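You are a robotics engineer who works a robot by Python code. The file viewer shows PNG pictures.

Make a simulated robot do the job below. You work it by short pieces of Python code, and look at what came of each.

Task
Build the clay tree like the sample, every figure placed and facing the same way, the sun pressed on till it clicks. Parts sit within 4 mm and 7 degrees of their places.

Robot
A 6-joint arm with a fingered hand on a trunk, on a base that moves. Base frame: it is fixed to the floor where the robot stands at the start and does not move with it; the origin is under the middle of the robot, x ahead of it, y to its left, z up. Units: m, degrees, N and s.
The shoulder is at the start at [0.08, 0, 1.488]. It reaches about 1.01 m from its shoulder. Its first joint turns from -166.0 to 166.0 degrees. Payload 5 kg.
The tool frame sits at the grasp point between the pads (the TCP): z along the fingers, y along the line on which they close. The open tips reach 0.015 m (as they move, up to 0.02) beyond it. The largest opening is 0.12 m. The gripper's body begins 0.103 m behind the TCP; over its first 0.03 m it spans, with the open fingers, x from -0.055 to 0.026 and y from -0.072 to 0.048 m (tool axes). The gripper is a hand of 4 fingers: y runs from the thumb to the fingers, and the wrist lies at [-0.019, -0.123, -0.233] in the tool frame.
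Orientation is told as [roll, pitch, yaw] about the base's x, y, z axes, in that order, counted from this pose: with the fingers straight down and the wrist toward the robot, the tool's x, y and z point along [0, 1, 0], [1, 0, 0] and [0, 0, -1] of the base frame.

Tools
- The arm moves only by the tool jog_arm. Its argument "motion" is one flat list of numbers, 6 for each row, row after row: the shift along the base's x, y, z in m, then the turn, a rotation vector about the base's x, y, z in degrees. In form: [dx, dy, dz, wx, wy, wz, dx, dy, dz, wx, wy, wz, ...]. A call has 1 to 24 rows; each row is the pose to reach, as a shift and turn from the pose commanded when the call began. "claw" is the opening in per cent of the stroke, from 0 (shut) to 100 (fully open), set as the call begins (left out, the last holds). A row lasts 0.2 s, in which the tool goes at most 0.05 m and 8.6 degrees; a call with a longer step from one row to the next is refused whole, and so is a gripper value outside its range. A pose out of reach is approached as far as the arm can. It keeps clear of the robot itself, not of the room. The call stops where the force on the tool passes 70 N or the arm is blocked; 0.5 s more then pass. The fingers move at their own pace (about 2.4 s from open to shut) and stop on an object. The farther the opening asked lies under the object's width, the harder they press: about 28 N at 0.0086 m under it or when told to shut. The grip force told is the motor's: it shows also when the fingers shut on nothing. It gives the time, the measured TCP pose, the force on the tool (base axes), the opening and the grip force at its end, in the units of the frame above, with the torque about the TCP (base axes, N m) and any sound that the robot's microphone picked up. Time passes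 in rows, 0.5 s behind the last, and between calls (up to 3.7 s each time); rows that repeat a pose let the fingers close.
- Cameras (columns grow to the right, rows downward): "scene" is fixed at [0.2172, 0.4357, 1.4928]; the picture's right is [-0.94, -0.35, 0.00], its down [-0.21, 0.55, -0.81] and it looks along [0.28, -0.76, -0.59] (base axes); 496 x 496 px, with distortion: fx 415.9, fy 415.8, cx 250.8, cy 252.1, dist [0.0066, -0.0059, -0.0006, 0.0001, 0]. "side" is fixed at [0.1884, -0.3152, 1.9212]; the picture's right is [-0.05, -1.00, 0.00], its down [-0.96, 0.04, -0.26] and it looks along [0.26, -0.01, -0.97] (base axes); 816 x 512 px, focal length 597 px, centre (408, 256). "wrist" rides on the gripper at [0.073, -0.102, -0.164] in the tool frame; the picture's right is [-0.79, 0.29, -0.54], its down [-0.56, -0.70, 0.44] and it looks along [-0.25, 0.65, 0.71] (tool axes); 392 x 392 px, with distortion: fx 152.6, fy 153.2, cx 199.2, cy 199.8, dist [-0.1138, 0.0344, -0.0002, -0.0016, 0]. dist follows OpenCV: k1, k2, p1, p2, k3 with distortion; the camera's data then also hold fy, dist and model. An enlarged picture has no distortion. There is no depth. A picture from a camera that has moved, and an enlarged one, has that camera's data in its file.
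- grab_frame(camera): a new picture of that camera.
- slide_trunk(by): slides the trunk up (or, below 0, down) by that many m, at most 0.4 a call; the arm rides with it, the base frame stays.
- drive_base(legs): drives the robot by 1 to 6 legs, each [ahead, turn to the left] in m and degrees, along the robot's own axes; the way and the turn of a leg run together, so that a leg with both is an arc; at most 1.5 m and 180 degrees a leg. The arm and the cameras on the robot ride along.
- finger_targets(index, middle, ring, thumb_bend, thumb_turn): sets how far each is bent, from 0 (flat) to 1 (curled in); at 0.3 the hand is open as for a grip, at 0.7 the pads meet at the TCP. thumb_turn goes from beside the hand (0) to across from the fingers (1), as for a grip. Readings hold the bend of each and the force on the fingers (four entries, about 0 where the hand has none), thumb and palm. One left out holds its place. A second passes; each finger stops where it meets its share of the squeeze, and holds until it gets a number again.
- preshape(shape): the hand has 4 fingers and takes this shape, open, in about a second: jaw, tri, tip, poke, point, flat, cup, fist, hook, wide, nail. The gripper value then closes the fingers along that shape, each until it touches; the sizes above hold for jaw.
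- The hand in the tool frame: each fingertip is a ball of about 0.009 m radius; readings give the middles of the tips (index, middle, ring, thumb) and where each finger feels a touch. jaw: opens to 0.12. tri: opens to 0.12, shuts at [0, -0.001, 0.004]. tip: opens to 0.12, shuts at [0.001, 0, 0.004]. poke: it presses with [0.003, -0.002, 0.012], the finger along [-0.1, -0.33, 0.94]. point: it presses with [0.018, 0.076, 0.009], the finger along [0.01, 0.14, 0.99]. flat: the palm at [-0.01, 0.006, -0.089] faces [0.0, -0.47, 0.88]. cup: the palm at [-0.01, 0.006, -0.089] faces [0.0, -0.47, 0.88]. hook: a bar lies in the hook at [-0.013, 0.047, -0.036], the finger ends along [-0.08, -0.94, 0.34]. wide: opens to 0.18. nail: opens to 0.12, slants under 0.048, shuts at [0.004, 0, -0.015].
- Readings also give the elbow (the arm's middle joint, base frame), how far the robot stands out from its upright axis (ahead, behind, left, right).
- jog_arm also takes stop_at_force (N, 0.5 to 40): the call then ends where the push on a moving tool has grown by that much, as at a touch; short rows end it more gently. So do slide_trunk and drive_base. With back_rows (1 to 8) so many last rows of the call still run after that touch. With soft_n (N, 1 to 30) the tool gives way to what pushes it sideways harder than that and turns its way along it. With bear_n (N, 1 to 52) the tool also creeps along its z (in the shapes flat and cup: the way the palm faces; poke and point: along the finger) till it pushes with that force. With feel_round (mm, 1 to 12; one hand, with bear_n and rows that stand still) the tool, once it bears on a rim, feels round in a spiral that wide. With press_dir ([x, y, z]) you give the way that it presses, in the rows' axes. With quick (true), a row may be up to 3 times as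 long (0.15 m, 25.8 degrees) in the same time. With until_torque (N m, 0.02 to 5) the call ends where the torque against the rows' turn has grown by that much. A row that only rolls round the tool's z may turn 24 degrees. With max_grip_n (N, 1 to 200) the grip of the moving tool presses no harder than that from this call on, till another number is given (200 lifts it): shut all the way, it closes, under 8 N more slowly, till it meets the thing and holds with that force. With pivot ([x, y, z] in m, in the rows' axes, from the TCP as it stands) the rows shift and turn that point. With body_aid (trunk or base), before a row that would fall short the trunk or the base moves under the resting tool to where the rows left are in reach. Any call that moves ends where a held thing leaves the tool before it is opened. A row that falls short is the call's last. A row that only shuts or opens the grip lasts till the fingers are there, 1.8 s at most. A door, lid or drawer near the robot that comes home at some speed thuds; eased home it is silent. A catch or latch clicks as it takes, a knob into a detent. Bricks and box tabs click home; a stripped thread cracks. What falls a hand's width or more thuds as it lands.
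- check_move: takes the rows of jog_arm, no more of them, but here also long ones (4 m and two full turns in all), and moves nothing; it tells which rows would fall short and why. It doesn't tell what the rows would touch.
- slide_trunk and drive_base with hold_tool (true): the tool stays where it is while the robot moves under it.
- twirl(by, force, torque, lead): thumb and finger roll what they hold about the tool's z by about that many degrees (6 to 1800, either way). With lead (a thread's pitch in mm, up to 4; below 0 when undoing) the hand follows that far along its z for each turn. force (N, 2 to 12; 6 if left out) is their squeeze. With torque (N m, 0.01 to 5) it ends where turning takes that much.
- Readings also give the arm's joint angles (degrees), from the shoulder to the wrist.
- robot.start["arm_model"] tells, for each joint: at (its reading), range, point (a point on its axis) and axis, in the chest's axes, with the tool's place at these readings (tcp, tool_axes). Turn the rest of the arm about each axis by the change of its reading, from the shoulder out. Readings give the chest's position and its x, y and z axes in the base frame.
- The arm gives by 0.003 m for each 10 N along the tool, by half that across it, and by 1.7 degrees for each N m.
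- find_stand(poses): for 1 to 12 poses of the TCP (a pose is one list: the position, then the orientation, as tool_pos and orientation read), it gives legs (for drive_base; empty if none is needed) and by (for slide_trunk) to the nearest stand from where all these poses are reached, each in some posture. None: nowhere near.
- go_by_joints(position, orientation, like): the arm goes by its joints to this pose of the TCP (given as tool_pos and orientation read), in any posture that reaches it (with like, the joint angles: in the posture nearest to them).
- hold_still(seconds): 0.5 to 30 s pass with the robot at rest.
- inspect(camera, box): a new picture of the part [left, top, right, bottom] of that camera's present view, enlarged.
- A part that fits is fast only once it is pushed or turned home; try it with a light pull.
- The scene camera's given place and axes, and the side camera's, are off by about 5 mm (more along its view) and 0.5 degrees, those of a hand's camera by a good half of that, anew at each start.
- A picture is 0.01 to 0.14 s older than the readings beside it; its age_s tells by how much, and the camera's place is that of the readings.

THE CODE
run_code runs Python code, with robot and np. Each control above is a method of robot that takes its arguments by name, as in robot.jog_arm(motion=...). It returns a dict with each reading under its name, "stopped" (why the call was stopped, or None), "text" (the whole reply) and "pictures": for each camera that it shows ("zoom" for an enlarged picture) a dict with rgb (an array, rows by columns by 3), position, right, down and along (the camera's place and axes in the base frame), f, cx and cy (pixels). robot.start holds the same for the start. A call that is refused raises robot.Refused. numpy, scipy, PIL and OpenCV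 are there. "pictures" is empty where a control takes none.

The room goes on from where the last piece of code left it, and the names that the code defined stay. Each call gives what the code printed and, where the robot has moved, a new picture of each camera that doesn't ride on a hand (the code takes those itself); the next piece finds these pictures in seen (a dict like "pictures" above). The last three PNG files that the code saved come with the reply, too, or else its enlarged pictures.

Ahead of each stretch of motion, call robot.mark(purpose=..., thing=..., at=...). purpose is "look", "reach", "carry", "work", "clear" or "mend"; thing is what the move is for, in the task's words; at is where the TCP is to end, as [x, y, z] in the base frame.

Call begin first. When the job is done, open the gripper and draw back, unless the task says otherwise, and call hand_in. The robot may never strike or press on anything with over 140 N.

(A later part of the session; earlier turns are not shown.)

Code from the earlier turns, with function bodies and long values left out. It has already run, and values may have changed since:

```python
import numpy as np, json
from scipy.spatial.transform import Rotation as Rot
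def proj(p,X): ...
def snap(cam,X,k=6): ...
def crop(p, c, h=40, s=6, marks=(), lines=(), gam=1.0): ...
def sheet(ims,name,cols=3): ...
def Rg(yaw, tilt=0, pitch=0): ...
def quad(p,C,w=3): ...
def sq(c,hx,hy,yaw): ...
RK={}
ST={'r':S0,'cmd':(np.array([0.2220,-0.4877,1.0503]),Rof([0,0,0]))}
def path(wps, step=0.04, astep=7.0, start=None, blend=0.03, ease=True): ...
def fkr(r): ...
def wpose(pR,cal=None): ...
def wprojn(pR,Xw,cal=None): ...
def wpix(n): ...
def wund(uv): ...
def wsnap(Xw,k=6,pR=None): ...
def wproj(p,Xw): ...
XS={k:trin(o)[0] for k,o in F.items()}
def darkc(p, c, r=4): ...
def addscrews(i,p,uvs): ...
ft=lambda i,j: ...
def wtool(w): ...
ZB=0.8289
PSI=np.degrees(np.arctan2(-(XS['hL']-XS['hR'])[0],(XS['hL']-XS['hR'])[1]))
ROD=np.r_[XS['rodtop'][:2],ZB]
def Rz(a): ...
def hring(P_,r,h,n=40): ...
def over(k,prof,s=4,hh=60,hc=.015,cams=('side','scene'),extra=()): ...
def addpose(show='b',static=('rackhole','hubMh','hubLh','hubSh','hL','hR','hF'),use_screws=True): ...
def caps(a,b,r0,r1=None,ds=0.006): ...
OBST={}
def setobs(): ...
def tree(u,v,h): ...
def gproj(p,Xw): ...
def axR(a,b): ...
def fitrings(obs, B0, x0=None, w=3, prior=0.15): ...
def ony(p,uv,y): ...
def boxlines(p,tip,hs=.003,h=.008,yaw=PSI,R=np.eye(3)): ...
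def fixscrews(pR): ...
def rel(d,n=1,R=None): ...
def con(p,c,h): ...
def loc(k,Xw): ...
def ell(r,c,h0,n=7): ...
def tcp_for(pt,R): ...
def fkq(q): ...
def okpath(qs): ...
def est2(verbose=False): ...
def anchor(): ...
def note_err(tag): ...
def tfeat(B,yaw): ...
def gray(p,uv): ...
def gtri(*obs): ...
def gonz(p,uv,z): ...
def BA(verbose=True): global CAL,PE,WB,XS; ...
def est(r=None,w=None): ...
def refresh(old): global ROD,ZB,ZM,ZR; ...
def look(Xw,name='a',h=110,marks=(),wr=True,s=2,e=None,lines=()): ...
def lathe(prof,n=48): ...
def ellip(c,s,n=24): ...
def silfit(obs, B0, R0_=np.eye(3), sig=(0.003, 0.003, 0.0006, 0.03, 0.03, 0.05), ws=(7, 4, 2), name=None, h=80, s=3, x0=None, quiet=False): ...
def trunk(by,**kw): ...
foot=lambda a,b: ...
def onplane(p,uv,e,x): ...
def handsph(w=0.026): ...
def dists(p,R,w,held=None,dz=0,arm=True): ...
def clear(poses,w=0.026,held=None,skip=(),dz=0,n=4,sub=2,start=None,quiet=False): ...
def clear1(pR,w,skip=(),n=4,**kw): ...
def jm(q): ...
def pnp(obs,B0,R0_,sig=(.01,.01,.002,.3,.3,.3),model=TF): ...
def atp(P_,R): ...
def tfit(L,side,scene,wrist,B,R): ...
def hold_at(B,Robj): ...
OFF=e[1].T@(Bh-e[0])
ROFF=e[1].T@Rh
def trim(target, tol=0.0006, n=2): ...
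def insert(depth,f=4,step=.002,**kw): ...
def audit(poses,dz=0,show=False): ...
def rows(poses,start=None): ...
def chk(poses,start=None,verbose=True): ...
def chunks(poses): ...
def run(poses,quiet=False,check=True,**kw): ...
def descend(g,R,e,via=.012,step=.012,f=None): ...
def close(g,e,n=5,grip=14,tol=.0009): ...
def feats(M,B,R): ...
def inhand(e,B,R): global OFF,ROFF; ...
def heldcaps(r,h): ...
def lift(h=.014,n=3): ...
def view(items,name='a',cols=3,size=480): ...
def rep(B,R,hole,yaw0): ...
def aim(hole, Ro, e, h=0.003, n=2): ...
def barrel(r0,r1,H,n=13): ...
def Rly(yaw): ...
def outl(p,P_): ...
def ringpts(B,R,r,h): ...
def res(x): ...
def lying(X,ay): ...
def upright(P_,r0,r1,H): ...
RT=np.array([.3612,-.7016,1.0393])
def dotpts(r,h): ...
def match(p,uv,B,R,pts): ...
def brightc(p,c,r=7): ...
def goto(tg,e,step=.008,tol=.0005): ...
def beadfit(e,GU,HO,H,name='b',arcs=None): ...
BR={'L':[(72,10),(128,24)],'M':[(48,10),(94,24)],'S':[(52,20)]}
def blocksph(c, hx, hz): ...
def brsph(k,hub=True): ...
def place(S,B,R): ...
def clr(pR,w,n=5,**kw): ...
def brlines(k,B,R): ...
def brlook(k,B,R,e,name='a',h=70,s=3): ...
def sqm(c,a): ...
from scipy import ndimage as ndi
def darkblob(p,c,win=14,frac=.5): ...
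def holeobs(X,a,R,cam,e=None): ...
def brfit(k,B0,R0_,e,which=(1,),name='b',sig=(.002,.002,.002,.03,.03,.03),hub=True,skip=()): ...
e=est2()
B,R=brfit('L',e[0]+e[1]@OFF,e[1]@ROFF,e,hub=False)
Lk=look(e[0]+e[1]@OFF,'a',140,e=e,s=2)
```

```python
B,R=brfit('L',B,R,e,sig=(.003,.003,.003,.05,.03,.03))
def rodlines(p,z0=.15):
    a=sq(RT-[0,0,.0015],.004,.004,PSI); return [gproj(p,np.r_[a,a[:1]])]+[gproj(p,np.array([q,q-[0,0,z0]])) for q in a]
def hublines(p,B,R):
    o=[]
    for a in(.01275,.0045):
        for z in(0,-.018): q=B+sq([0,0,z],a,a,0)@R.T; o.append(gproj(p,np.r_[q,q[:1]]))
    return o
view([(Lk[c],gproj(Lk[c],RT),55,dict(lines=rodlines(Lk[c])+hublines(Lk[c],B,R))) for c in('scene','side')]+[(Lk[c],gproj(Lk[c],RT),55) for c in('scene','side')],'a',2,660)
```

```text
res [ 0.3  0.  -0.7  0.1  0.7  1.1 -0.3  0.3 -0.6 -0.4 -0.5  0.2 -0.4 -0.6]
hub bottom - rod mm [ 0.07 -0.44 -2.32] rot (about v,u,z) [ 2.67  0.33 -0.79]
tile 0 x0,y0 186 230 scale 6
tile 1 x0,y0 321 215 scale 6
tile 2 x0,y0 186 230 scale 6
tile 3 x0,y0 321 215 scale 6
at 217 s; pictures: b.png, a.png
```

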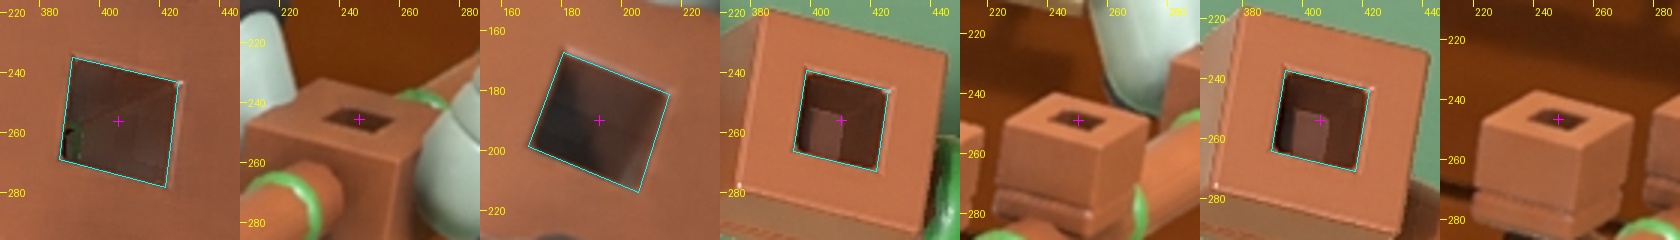

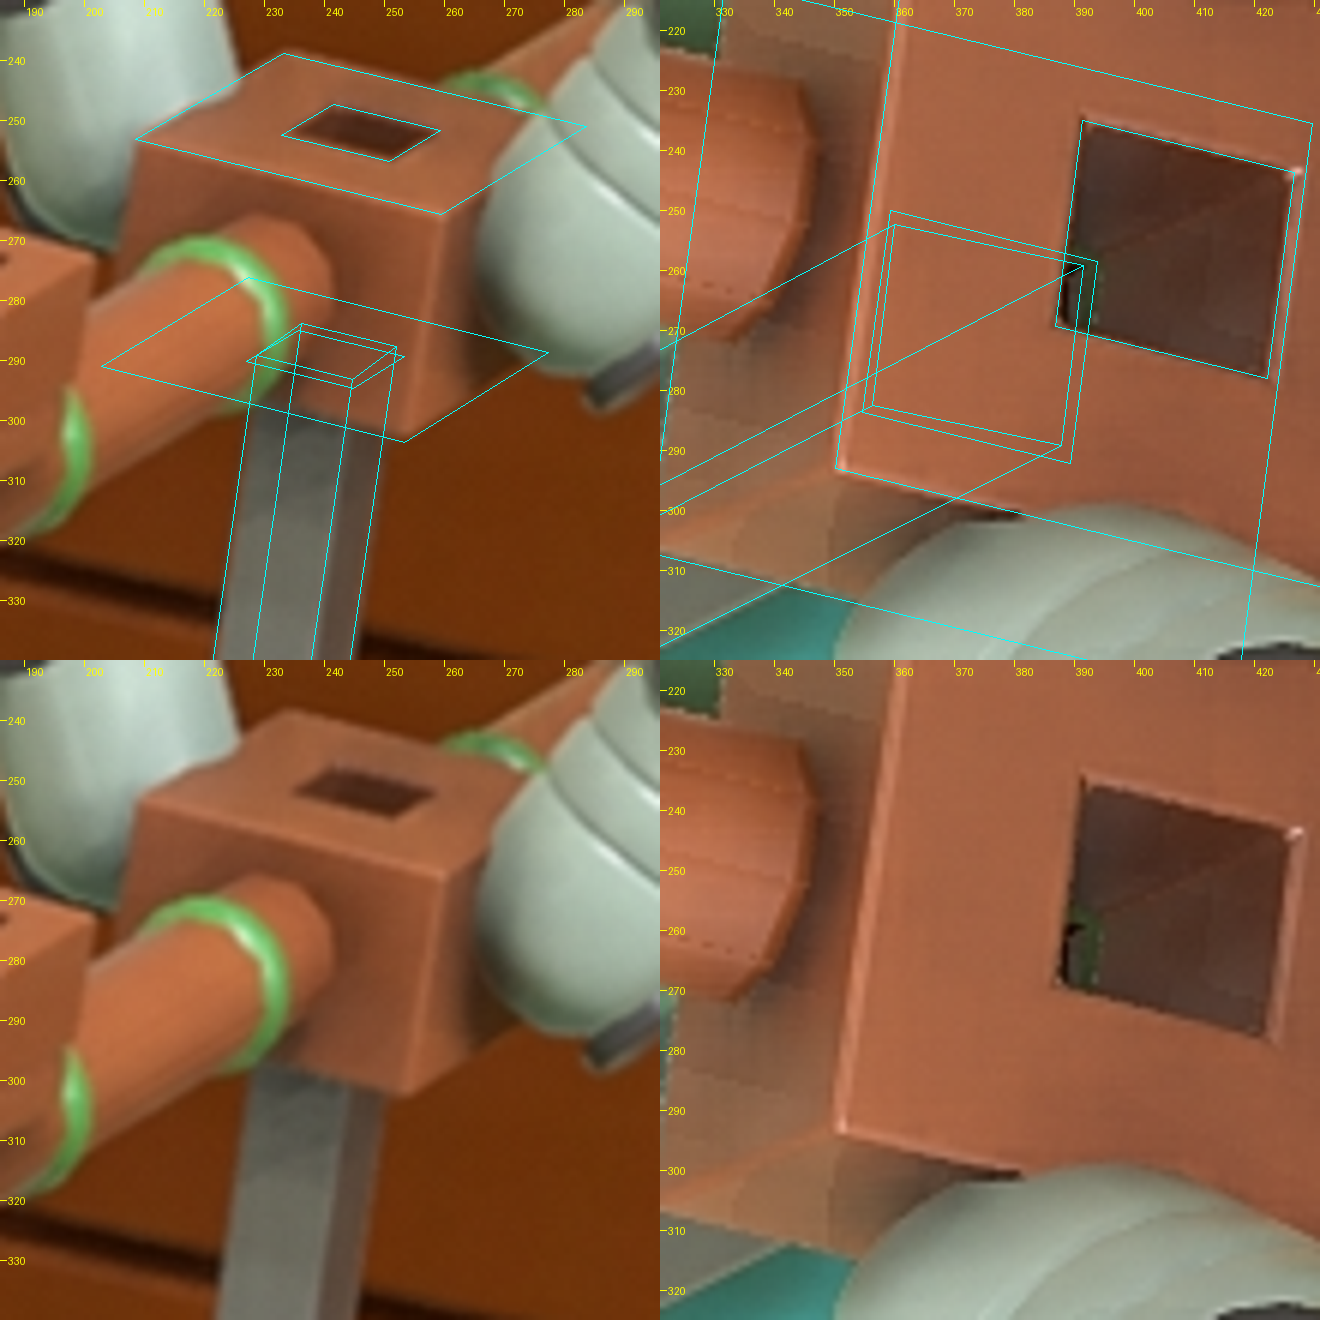

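```python
print({c:Lk[c].get('age_s') for c in Lk},[k for k in Lk['scene'] if k!='rgb'])
inhand(e,B,R); ST['cmd']=e
tg=hold_at(np.array([RT[0],RT[1]+.0001,B[2]]),Rz(PSI))
run([tg,tg],check=False); e=est2()
B,R=brfit('L',e[0]+e[1]@OFF,e[1]@ROFF,e,sig=(.003,.003,.003,.05,.03,.03))
```

```text
{'scene': 0.094, 'side': 0.109, 'wrist': 0.035} ['position', 'right', 'down', 'along', 'f', 'cx', 'cy', 'age_s']
t 217.5 stop None p [ 0.3613 -0.7048  1.0558] o [18.4, -1.1, -15.8] p-cmd mm [ 0.  -0.7  1.6] F [-0.5, -0.4, -0.5] w 0.0218 g 14.1 q [66.6, 28.9, 0.0, 80.2, 42.3, -100.4, -44.8] chest [0.0171, -0.1913, 1.5313]
    ['touch: [[0.0023, 0.0126, 0.0049], -, -, [0.0018, -0.0136, 0.0027]]', "joints allow a turn about the tool's z of: [110.0, -60.0]"]
res [ 0.3  0.1 -0.4  0.1 -0.4 -0.   0.1  0.1 -0.  -0.  -0.  -0.1  0.1  0. ]
hub bottom - rod mm [ 0.68 -0.43 -0.67] rot (about v,u,z) [-1.4  -0.13 -0.1 ]
at 217 s; pictures: scene, side, b.png
```

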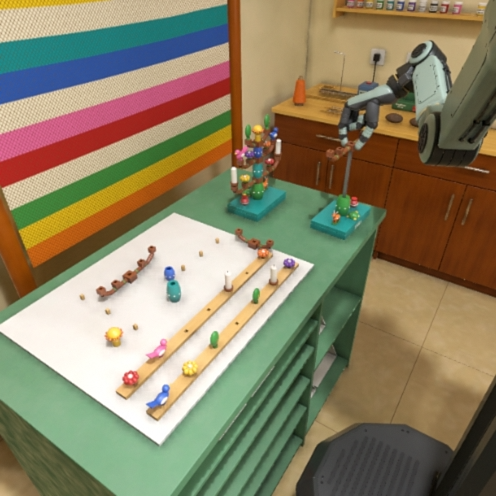

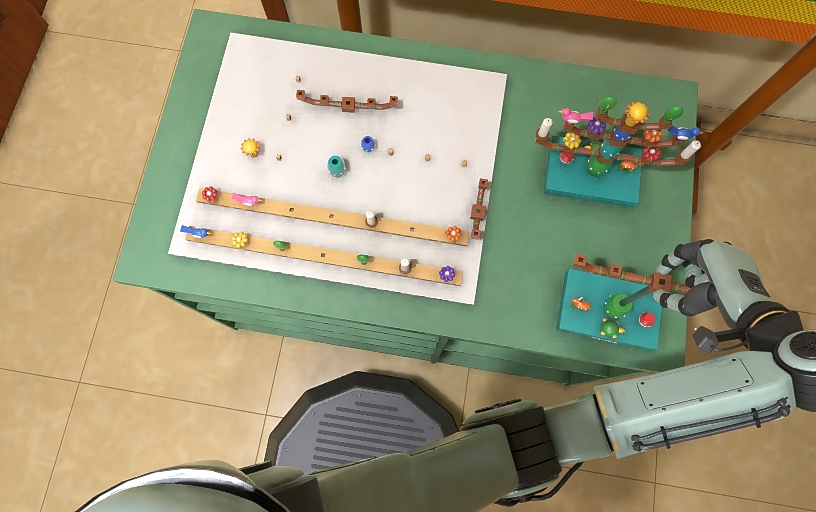

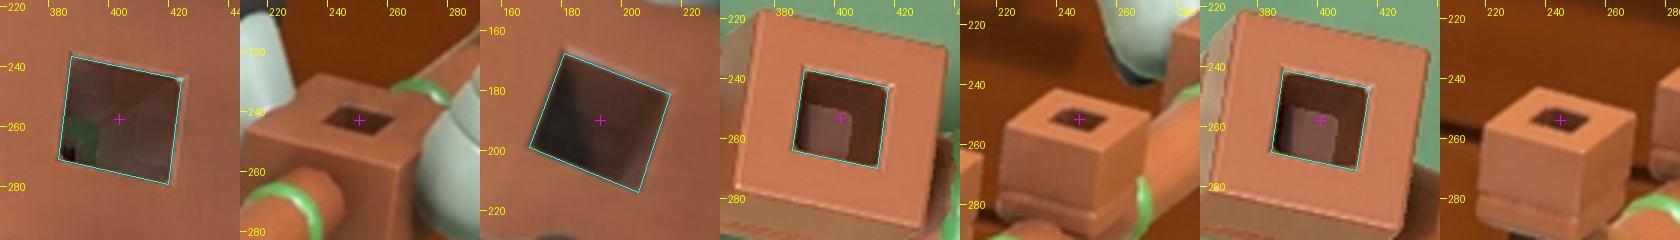

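```python
inhand(e,B,R); ST['cmd']=e
tg=hold_at(np.array([RT[0]+.0001,RT[1]+.0001,B[2]-.0005]),Rz(PSI)@Rot.from_euler('x',.3,degrees=True).as_matrix())
run([tg,tg],check=False); e=est2()
B,R=brfit('L',e[0]+e[1]@OFF,e[1]@ROFF,e,sig=(.003,.003,.003,.05,.03,.03))
if np.hypot(*(B+R@[0,0,-.018]-RT)[:2])<.0008:
    inhand(e,B,R); r=trunk(-.022,stop_at_force=4); e=est2()
    B,R=brfit('L',e[0]+e[1]@OFF,e[1]@ROFF,e,hub=False,sig=(.001,.001,.001,.05,.03,.03))
Lk=look(e[0]+e[1]@OFF,'a',140,e=e,s=2)
```

```text
t 218.2 stop None p [ 0.3606 -0.7044  1.0554] o [19.8, -1.4, -15.7] p-cmd mm [-0.7  0.2  0.7] F [0.4, 0.2, -1.3] w 0.0218 g 13.7 q [67.0, 29.4, 0.0, 78.5, 43.3, -100.5, -44.8] chest [0.0172, -0.1907, 1.5313]
    ['touch: [[0.0016, 0.0123, 0.0052], -, -, [0.0007, -0.0129, 0.0029]]', "joints allow a turn about the tool's z of: [110.0, -60.0]"]
res [ 0.3 -0.  -0.5  0.   0.4  0.9 -0.2  0.3 -0.4 -0.3 -0.4  0.1 -0.4 -0.4]
hub bottom - rod mm [-0.21 -0.32 -1.98] rot (about v,u,z) [ 0.39 -0.57  0.86]
t 220.2 stop None p [ 0.3604 -0.7043  1.0318] o [19.8, -1.4, -15.7] p-cmd mm [-0.9  0.3 -0.9] F [-0.2, 0.9, -0.7] w 0.0218 g 14.3 q [67.0, 29.4, 0.0, 78.2, 43.2, -100.2, -45.0] chest [0.0165, -0.1908, 1.5133]
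    ['touch: [[0.0018, 0.0128, 0.0049], -, -, [0.0012, -0.0128, 0.0025]]']
res [-0.   0.1 -0.6  0.1  0.3  0.2 -0.1 -0. ]
hub bottom - rod mm [  0.02  -0.15 -23.51] rot (about v,u,z) [ 0.13 -0.53  0.81]
at 220 s; pictures: scene, side, b.png, a.png
```

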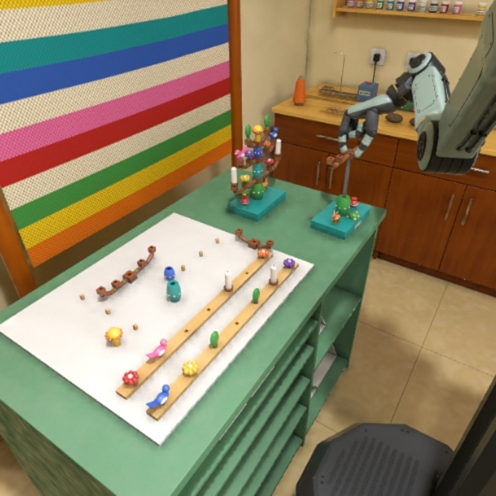

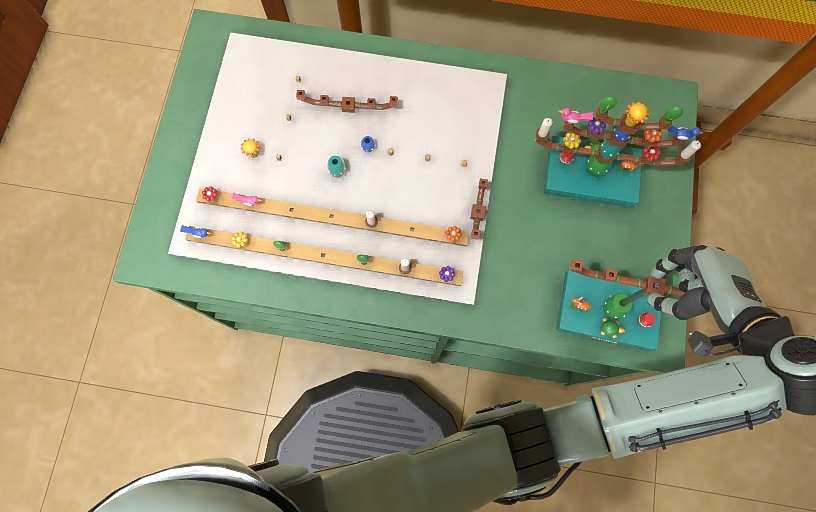

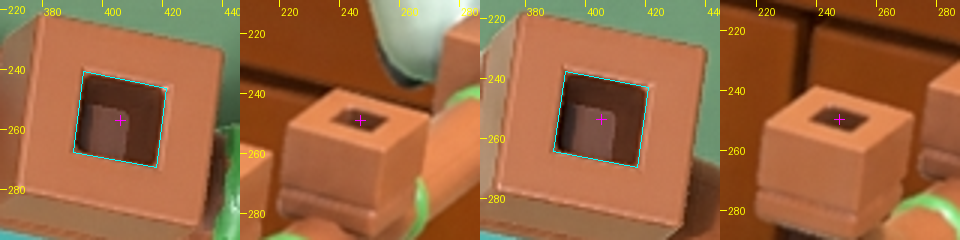

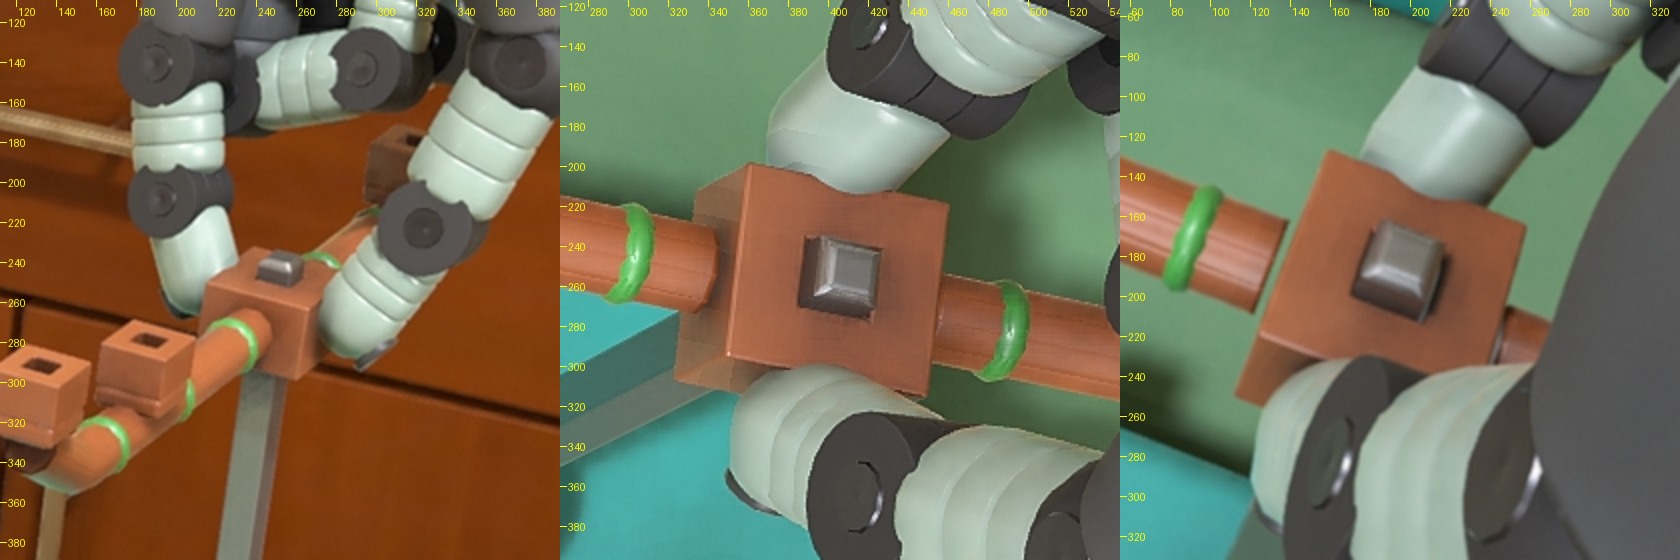

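```python
inhand(e,B,R); dz=B[2]-.018-(ZB+.058)
print(clr((e[0]-[0,0,dz],e[1]),.026,dz=-dz,n=6))
r=trunk(-(dz+.001),stop_at_force=4); e=est2()
B,R=brfit('L',e[0]+e[1]@OFF,e[1]@ROFF,e,hub=False,sig=(.001,.001,.001,.05,.03,.03)); print('hub top h',(B-ROD)*1e3)
Lk=look(B,'a',140,e=e,s=2)
```

```text
[('ttip-greenP', np.float64(5.2)), ('itip-greenP', np.float64(5.3)), ('ttip-rod', np.float64(8.2)), ('itip-rod', np.float64(8.7)), ('palm-rod', np.float64(8.8)), ('curl-rod', np.float64(11.8))]
t 228.7 stop None p [ 0.3603 -0.705   0.9049] o [19.8, -1.4, -15.7] p-cmd mm [-1.  -0.4  0.8] F [-1.1, 0.1, 0.0] w 0.0218 g 14.5 q [66.9, 29.5, 0.0, 78.6, 43.2, -100.6, -44.7] chest [0.0162, -0.1906, 1.3813]
    ['touch: [[0.0022, 0.0129, 0.0043], -, -, [0.0013, -0.0129, 0.0031]]']
res [-0.   0.3 -0.2 -0.2 -0.1  0.1 -0.2 -0.1]
hub bottom - rod mm [  -0.12   -0.16 -151.02] rot (about v,u,z) [-0.07 -0.63  0.96]
hub top h [-0.2868 -0.1227 76.0544]
at 229 s; pictures: scene, side, b.png, a.png
```

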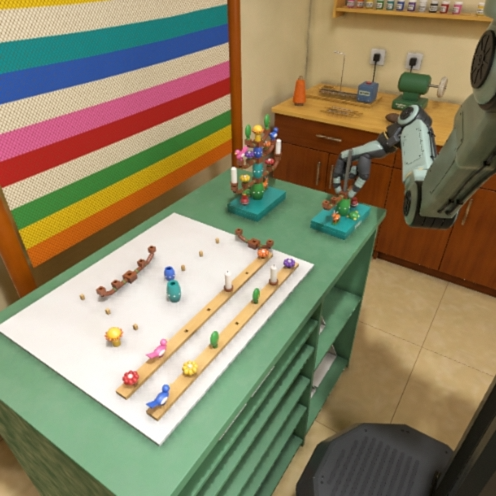

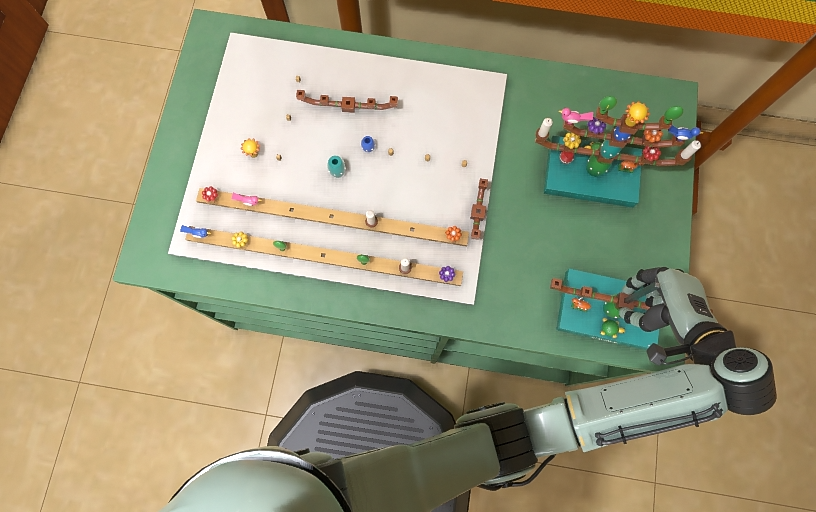

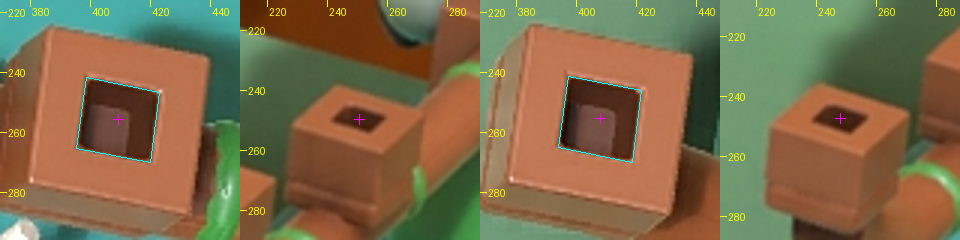

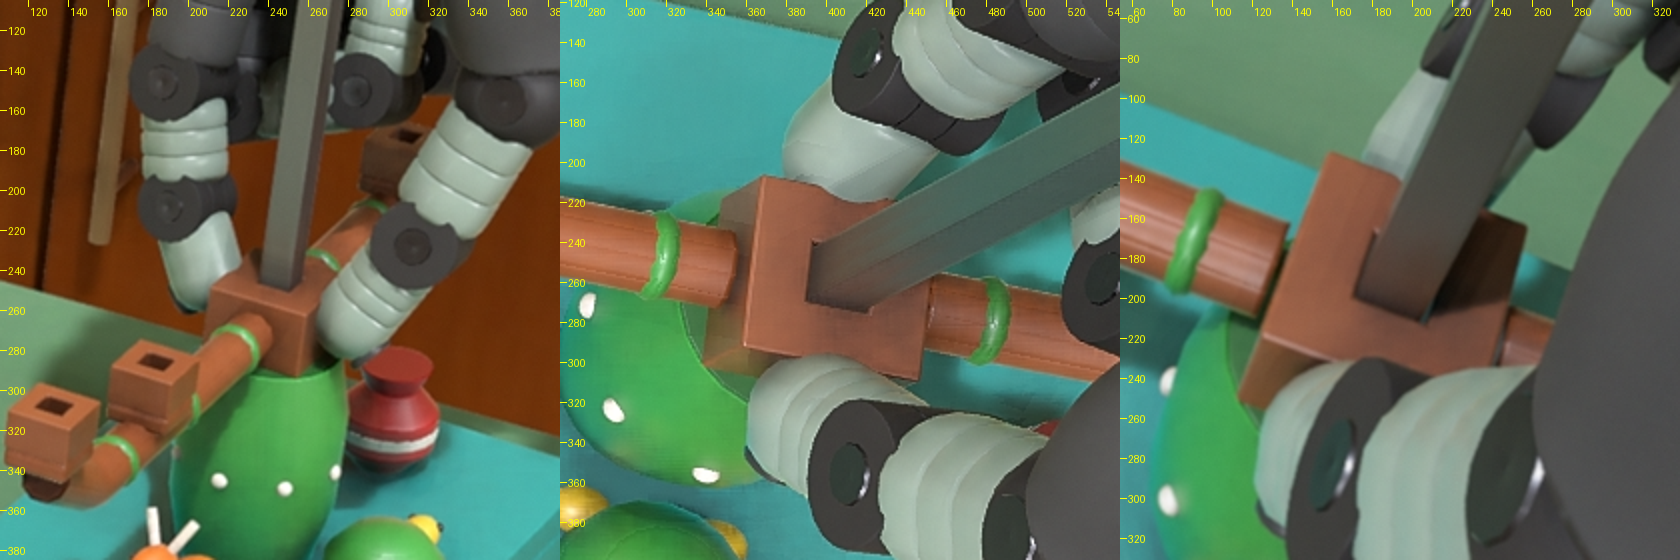

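```python
inhand(e,B,R); ST['cmd']=e
def turn_about(P_,rv,d=(0,0,0)):
    c,Rc=ST['cmd']; Q=Rot.from_rotvec(rv,degrees=True).as_matrix(); return (P_+Q@(c-P_)+np.array(d),Q@Rc)
tg=turn_about(B,[0,0,-1.0]); run([tg,tg],check=False,quiet=True); e=est2()
B,R=brfit('L',e[0]+e[1]@OFF,e[1]@ROFF,e,hub=False,sig=(.001,.001,.001,.05,.03,.03))
robot.mark(purpose='clear',thing='long branch',at=list(map(float,tg[0]+[0,0,.16])))
run([tg],claw=36,check=False); trunk(.16); e=est2()
BL,RLm=brfit('L',B,R,e,hub=False,sig=(.001,.001,.001,.05,.03,.03),which=(1,)); O=brlook('L',BL,RLm,e)
```

```text
res [-0.   0.1 -0.3  0.1  0.2  0.1 -0.1 -0. ]
hub bottom - rod mm [   0.13   -0.18 -151.42] rot (about v,u,z) [ 0.08 -0.57  0.86]
t 230.9 stop None p [ 0.3608 -0.704   0.9021] o [19.8, -1.2, -16.6] p-cmd mm [-0.   0.3 -3.2] F [-0.7, 0.4, 0.0] w 0.0434 g 0.1 q [67.0, 29.1, 0.0, 78.9, 43.1, -100.1, -44.1] chest [0.0162, -0.1908, 1.3815]
    ['mean force: [0.15, 0.38, 0.81]', "joints allow a turn about the tool's z of: [110.0, -60.0]"]
t 233.3 stop None p [ 0.3598 -0.7055  1.0628] o [19.8, -1.2, -16.6] p-cmd mm [-1.  -1.2 -2.5] F [0.1, 0.3, 0.7] w 0.0434 g 0.0 q [66.9, 29.2, 0.0, 79.0, 43.1, -100.1, -44.0] chest [0.016, -0.1918, 1.5403]
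res [-0.   0.2 -0.5 -0.1  0.1  0.3 -0.3 -0.1]
hub bottom - rod mm [   0.04   -0.19 -151.33] rot (about v,u,z) [ 0.04 -0.49  0.6 ]
at 233 s; pictures: scene, side, b.png, a.png
```

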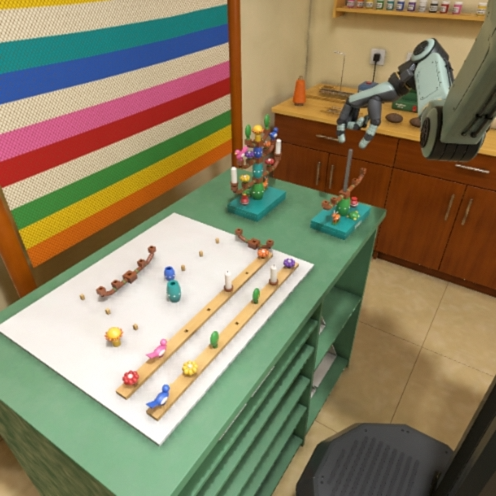

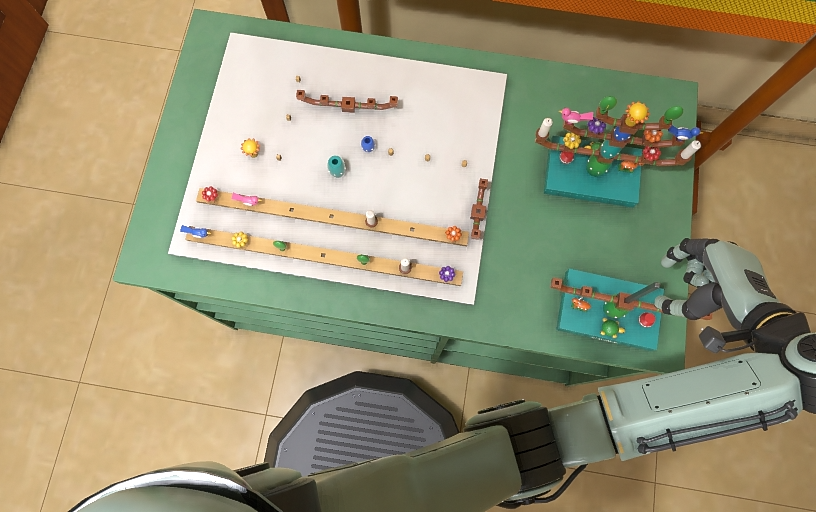

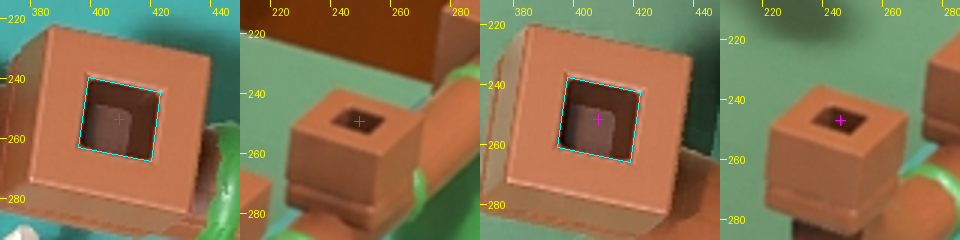

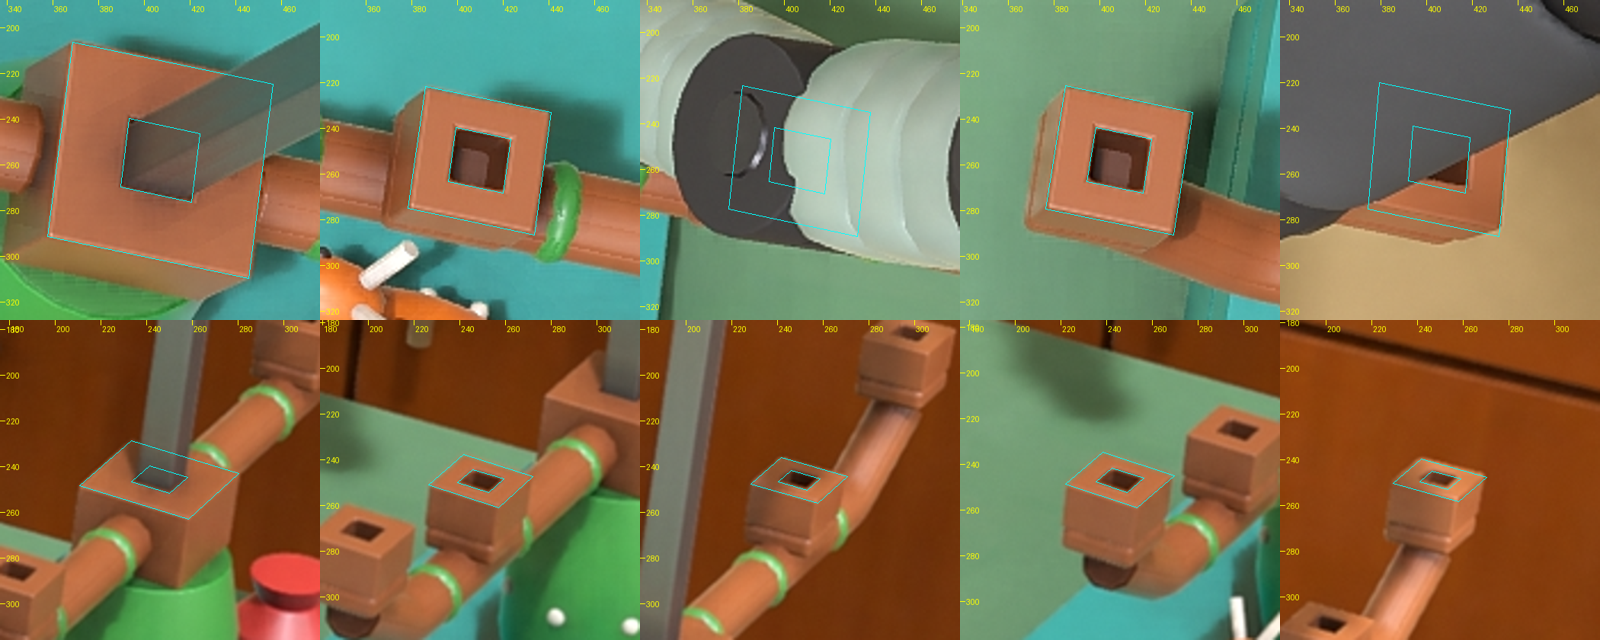

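```python
OBST['LP']=place(brsph('L'),BL,RLm)
ims=[]
for k,H,r0,r1 in(('teal',50,13.6,17),('bluebead',34,11.2,14)):
    P_=np.array([*RK[k][:2],.809]); a=snap('side',P_+[0,0,.025]); b=snap('scene',P_+[0,0,.025])
    ua=darkblob(a,proj(a,P_+[0,0,H*1e-3]),28,.6); ub=darkblob(b,proj(b,P_+[0,0,H*1e-3]),24,.6)
    HOk=hring(np.zeros(3),6.2,H,60)
    B,R=silfit([(a,HOk,[(0,360)]),(b,HOk,[(0,360)])],P_,np.eye(3),sig=(.003,.003,.003,.0001,.0001,.0001),ws=(7,4,2))
    print(k,'top',B+[0,0,H*1e-3],'H',(B[2]-.809)*1e3+H); XS[k+'top']=B+[0,0,H*1e-3]
    Hh=(B[2]-.809)*1e3+H; P_=np.array([*B[:2],.809]); Pw=P_+lathe([(r0-.7,0),(r0,.8),(r0+(r1-r0)*.68,Hh/4),(r1,Hh/2),(r0+(r1-r0)*.68,Hh*.75),(r0,Hh-.8),(r0-.7,Hh)])
    for p in(a,b): ims.append(crop(p,proj(p,P_+[0,0,.022]),100,2,lines=[outl(p,Pw),proj(p,hring(P_,6.2,Hh))]))
sheet(ims,'a',4)
```

```text
shift mm [-0.25  0.18  0.46] rot [0. 0. 0.] res [0.3, 0.5]
teal top [ 0.6639 -0.1928  0.8595] H 50.46340656064836
shift mm [-0.08  0.04  0.39] rot [0. 0. 0.] res [0.3, 0.5]
bluebead top [ 0.7134 -0.2558  0.8434] H 34.38845117357933
at 233 s; pictures: a.png
```

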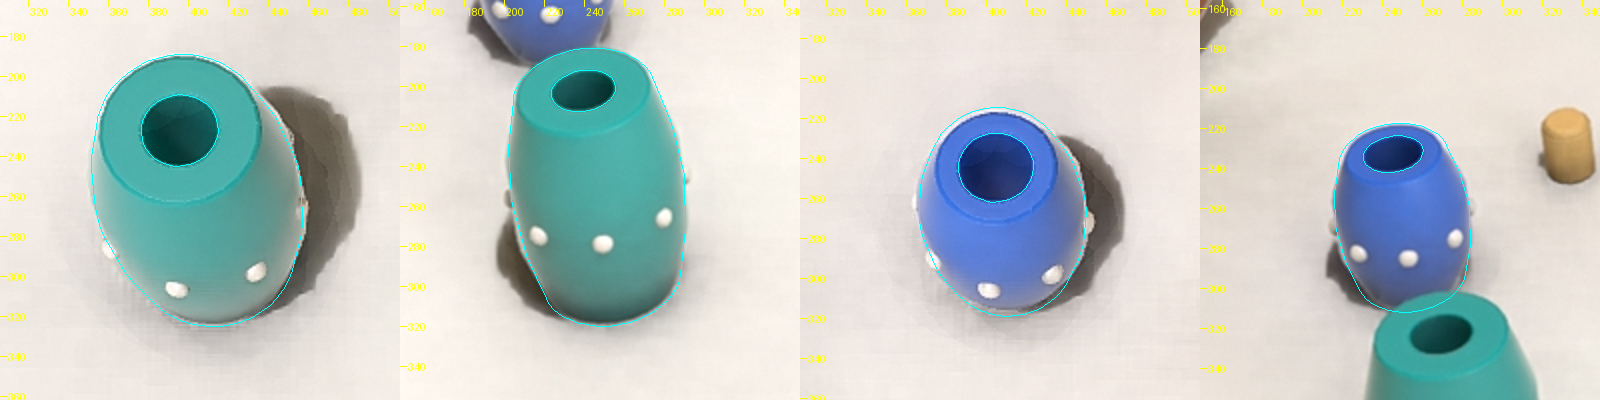

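```python
ZM=.8094; TB=np.array([*XS['tealtop'][:2],ZM]); BB=np.array([*XS['bluebeadtop'][:2],ZM])
OBST['teal']=upright(TB,.0135,.017,.050); OBST['bluebead']=upright(BB,.0105,.014,.034)
Rp=Rg(-22,24); g=tcp_for(TB+[0,0,.028],Rp)
print('pick',clr((g,Rp),.052)); Rq=Rg(-25,24); print('place',clr((tcp_for(tree(0,0,.076+.028),Rq),Rq),.045,dz=-.15))
c,Rc=anchor(); Rc=ST['cmd'][1]
def approach(g,R,via,h=.05,hs=.02,step=.04,slow=.015):
    ps=path(via+[(g+[0,0,h+.03],R),(g+[0,0,h],R)],step=step,blend=.025,ease=True)
    return ps+path([(g+[0,0,hs],R)],start=ps[-1],step=slow,ease=False,blend=0)
ps=approach(g,Rp,[(c+[.02,.05,.015],Rc),(np.array([.52,-.42,1.02]),Rg(-20,22))],h=.055,hs=.035)
clear(ps,.052); audit(ps+[(g,Rp)])
robot.mark(purpose='reach',thing='teal bead',at=list(map(float,g)))
run(ps,claw=45); e=note_err('above teal')
Lk=look(TB+[0,0,.035],'a',110,e=e,lines=[hring(TB,13.2,50)])
```

```text
pick [('ttip-teal', np.float64(8.5)), ('itip-teal', np.float64(8.8)), ('curl-teal', np.float64(8.9)), ('index-teal', np.float64(17.0)), ('itip-mat', np.float64(18.8))]
place [('curl-rod', np.float64(13.6)), ('palm-rod', np.float64(16.5)), ('ttip-rod', np.float64(17.4)), ('itip-rod', np.float64(17.8)), ('thumb-rod', np.float64(23.7))]
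clearance [('itip-teal', 16, 19), ('ttip-teal', 17, 19), ('ttip-rod', 27, 0), ('itip-rod', 30, 0)]
rows 21 margin 12.9 at 1 qmin [  -5.   -0.   74.   11. -102.  -42.] qmax [ 66.  27. 110.  43. -39.  20.] maxstep 8.0
t 237.8 stop None p [ 0.6641 -0.193   0.8774] o [24.3, 0.4, -22.0] p-cmd mm [0.3 2.  1.2] F [0.1, -0.4, -0.2] w 0.0516 g 0.0 q [-4.8, 5.8, 0.0, 81.1, 12.7, -45.4, 18.3] chest [0.0162, -0.1913, 1.5404]
    ["joints allow a turn about the tool's z of: [130.0, -90.0]"]
screw shift mm [0.04 0.98 0.08]
above teal est-cmd mm [0.4 2.3 1.3] deg [0.4  0.24 0.03]
at 238 s; pictures: scene, side, a.png
```

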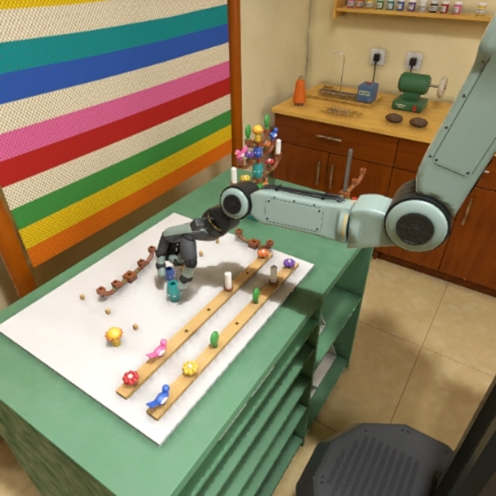

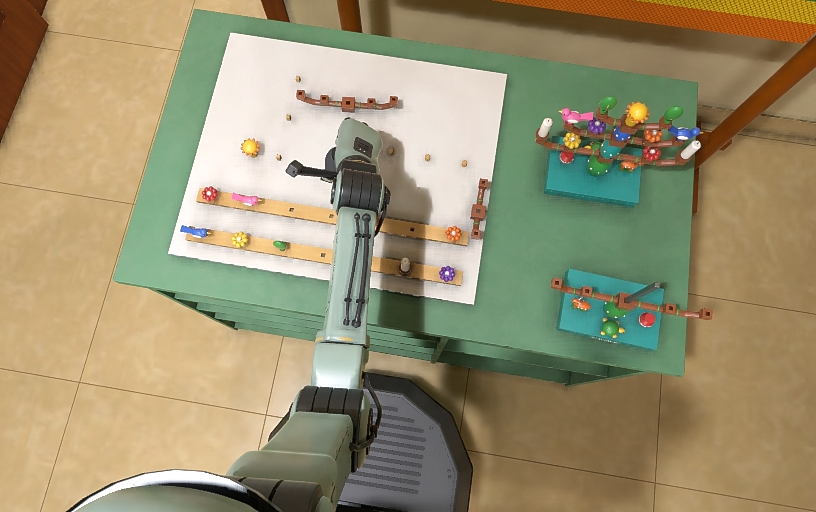

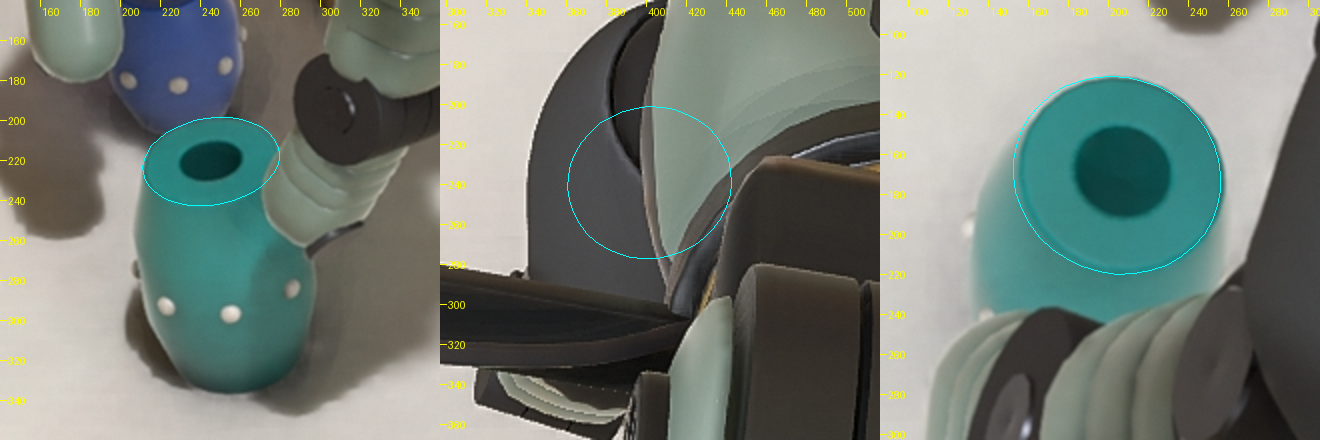

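```python
e=descend(g,Rp,e); e=close(g,e,n=6)
Lk=look(TB+[0,0,.035],'a',110,e=e,lines=[hring(TB,13.2,50)])
inhand(e,TB,Rz(-12)); del OBST['teal']
robot.mark(purpose='carry',thing='teal bead',at=list(map(float,tree(0,0,.108))))
lift(.018,3)
```

```text
screw shift mm [-0.    1.04  0.06]
at grasp est-cmd mm [ 0.2 -0.3 -1.7] deg [0.37 0.16 0.04]
t 240.5 stop None p [ 0.6635 -0.1956  0.8406] o [24.3, 0.3, -22.0] p-cmd mm [-0.1 -0.8 -2.1] F [-0.2, 0.4, 0.2] w 0.0278 g 14.3 q [-4.5, 7.0, 0.0, 73.4, 14.7, -39.1, 15.6] chest [0.0161, -0.1914, 1.5403]
    ['mean force: [0.04, -0.14, -0.05]', 'touch: [[0.002, 0.0142, 0.005], -, -, [-0.0009, -0.0176, 0.0025]]', "joints allow a turn about the tool's z of: [110.0, -80.0]"]
[0.0021, 0.0199, 0.0052] [0.0004, -0.0246, 0.004] [12.7, 0.0, 0.0, 0.1, 12.7, 0.0]
grip 13.9 0.025 [13.2, 0.0, 0.1, 0.0, 13.1, 0.0]
at 241 s; pictures: scene, side, a.png
```

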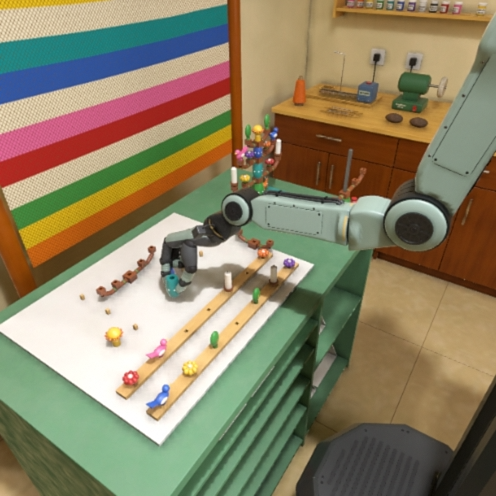

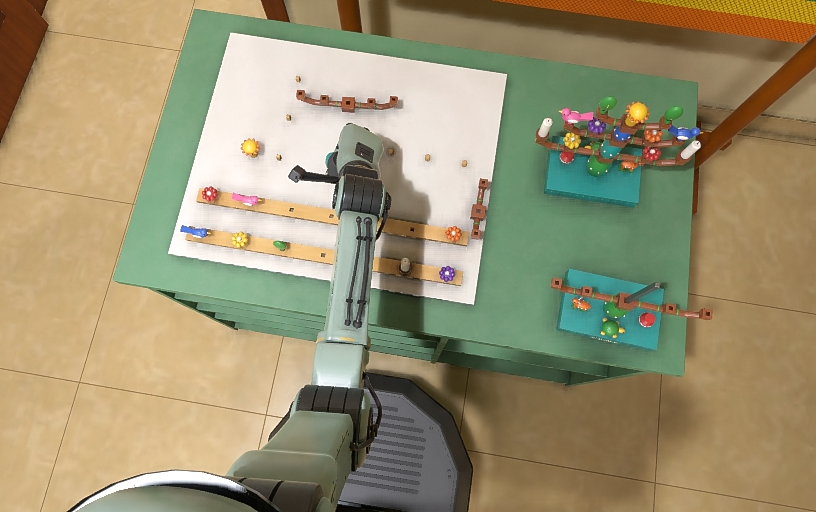

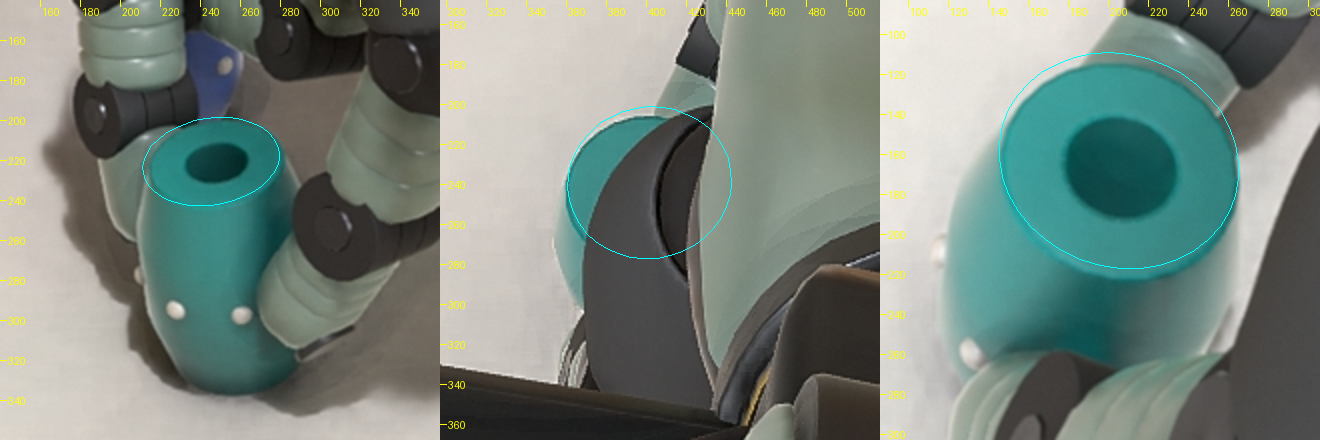

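```python
def carry(tg,via,h=.03,step=.04,slow=.016,back=(.015,.03)):
    ps=path(via+[(tg[0]+[back[0],back[1],h],tg[1])],step=step,blend=.03,ease=False)
    ps+=path([(tg[0]+[0,0,h*.45],tg[1]),tg],start=ps[-1],step=slow,blend=.01,ease=False); return ps+[ps[-1]]
c,Rc=ST['cmd']; tg=hold_at(RT+[0,0,.010],Rz(PSI-2))
ps=carry(tg,[(c+[0,-.005,.05],Rc),(np.array([.53,-.43,1.08]),Rg(-24,24))])
held=np.array([[*(OFF+ROFF@[0,0,h]),.018] for h in(.014,.025,.036)])
clear(ps,.028,held=held); audit(ps); run(ps); e=note_err('teal over rod')
def bmodel(r0,r1,H): return lathe([(r0-.7,0),(r0,.8),(r0+(r1-r0)*.68,H/4),(r1,H/2),(r0+(r1-r0)*.68,H*.75),(r0,H-.8),(r0-.7,H)]),hring(np.zeros(3),6.2,H,60)
TU,THO=bmodel(13.4,17,50)
def beadfit(e,GU,HO,H,name='b',sig=(.002,.002,.002,.03,.03,.001),ws=(8,5,3,2)):
    B0=e[0]+e[1]@OFF; Ro=e[1]@ROFF; Lk=look(B0+[0,0,H*.4],'a',140,e=e,s=2,marks=[RT])
    obs=[(Lk['scene'],GU,[(20,150),(165,185)]),(Lk['scene'],HO,[(0,360)]),(Lk['side'],GU,[(150,250)]),(Lk['side'],HO,[(0,360)]),(Lk['wrist'],HO,[(0,360)])]
    B,R=silfit(obs,B0,Ro,sig=sig,ws=ws,name=name,h=130,s=2)
    print('bottom-rod mm',((B-RT)*1e3).round(1),'axis',np.degrees(R[:2,2]).round(1)); return B,R,Lk
B,R,Lk=beadfit(e,TU,THO,.05)
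```

```text
clearance [('held-rod', 4, 20), ('itip-rod', 31, 20), ('ttip-rod', 32, 20), ('held-mat', 33, 0)]
rows 22 margin 12.0 at 16 qmin [  -4.    1.   84.   12. -103.  -31.] qmax [ 68.  28. 115.  43. -49.  18.] maxstep 6.0
t 246.0 stop None p [ 0.36   -0.7042  1.0822] o [24.8, 0.3, -26.8] p-cmd mm [-0.8 -0.1  1.2] F [-0.3, -0.2, -0.8] w 0.0249 g 14.4 q [67.9, 28.0, 0.0, 83.2, 43.4, -99.8, -31.6] chest [0.0163, -0.1916, 1.5404]
    ['touch: [[0.0021, 0.015, 0.0048], -, -, [-0.0009, -0.0168, 0.0038]]', "joints allow a turn about the tool's z of: [90.0, -70.0]"]
screw shift mm [1.31 0.06 0.19]
teal over rod est-cmd mm [ 0.4 -0.7  1.1] deg [ 0.46 -0.18  0.29]
shift mm [-0.86  0.44  0.47] rot [0.4 0.6 0. ] res [-0.1, 0.5, 0.1, 0.5, 0.9]
bottom-rod mm [-0.3 -0.1 11.5] axis [ 0.4 -0.9]
at 246 s; pictures: scene, side, a.png, b.png
```

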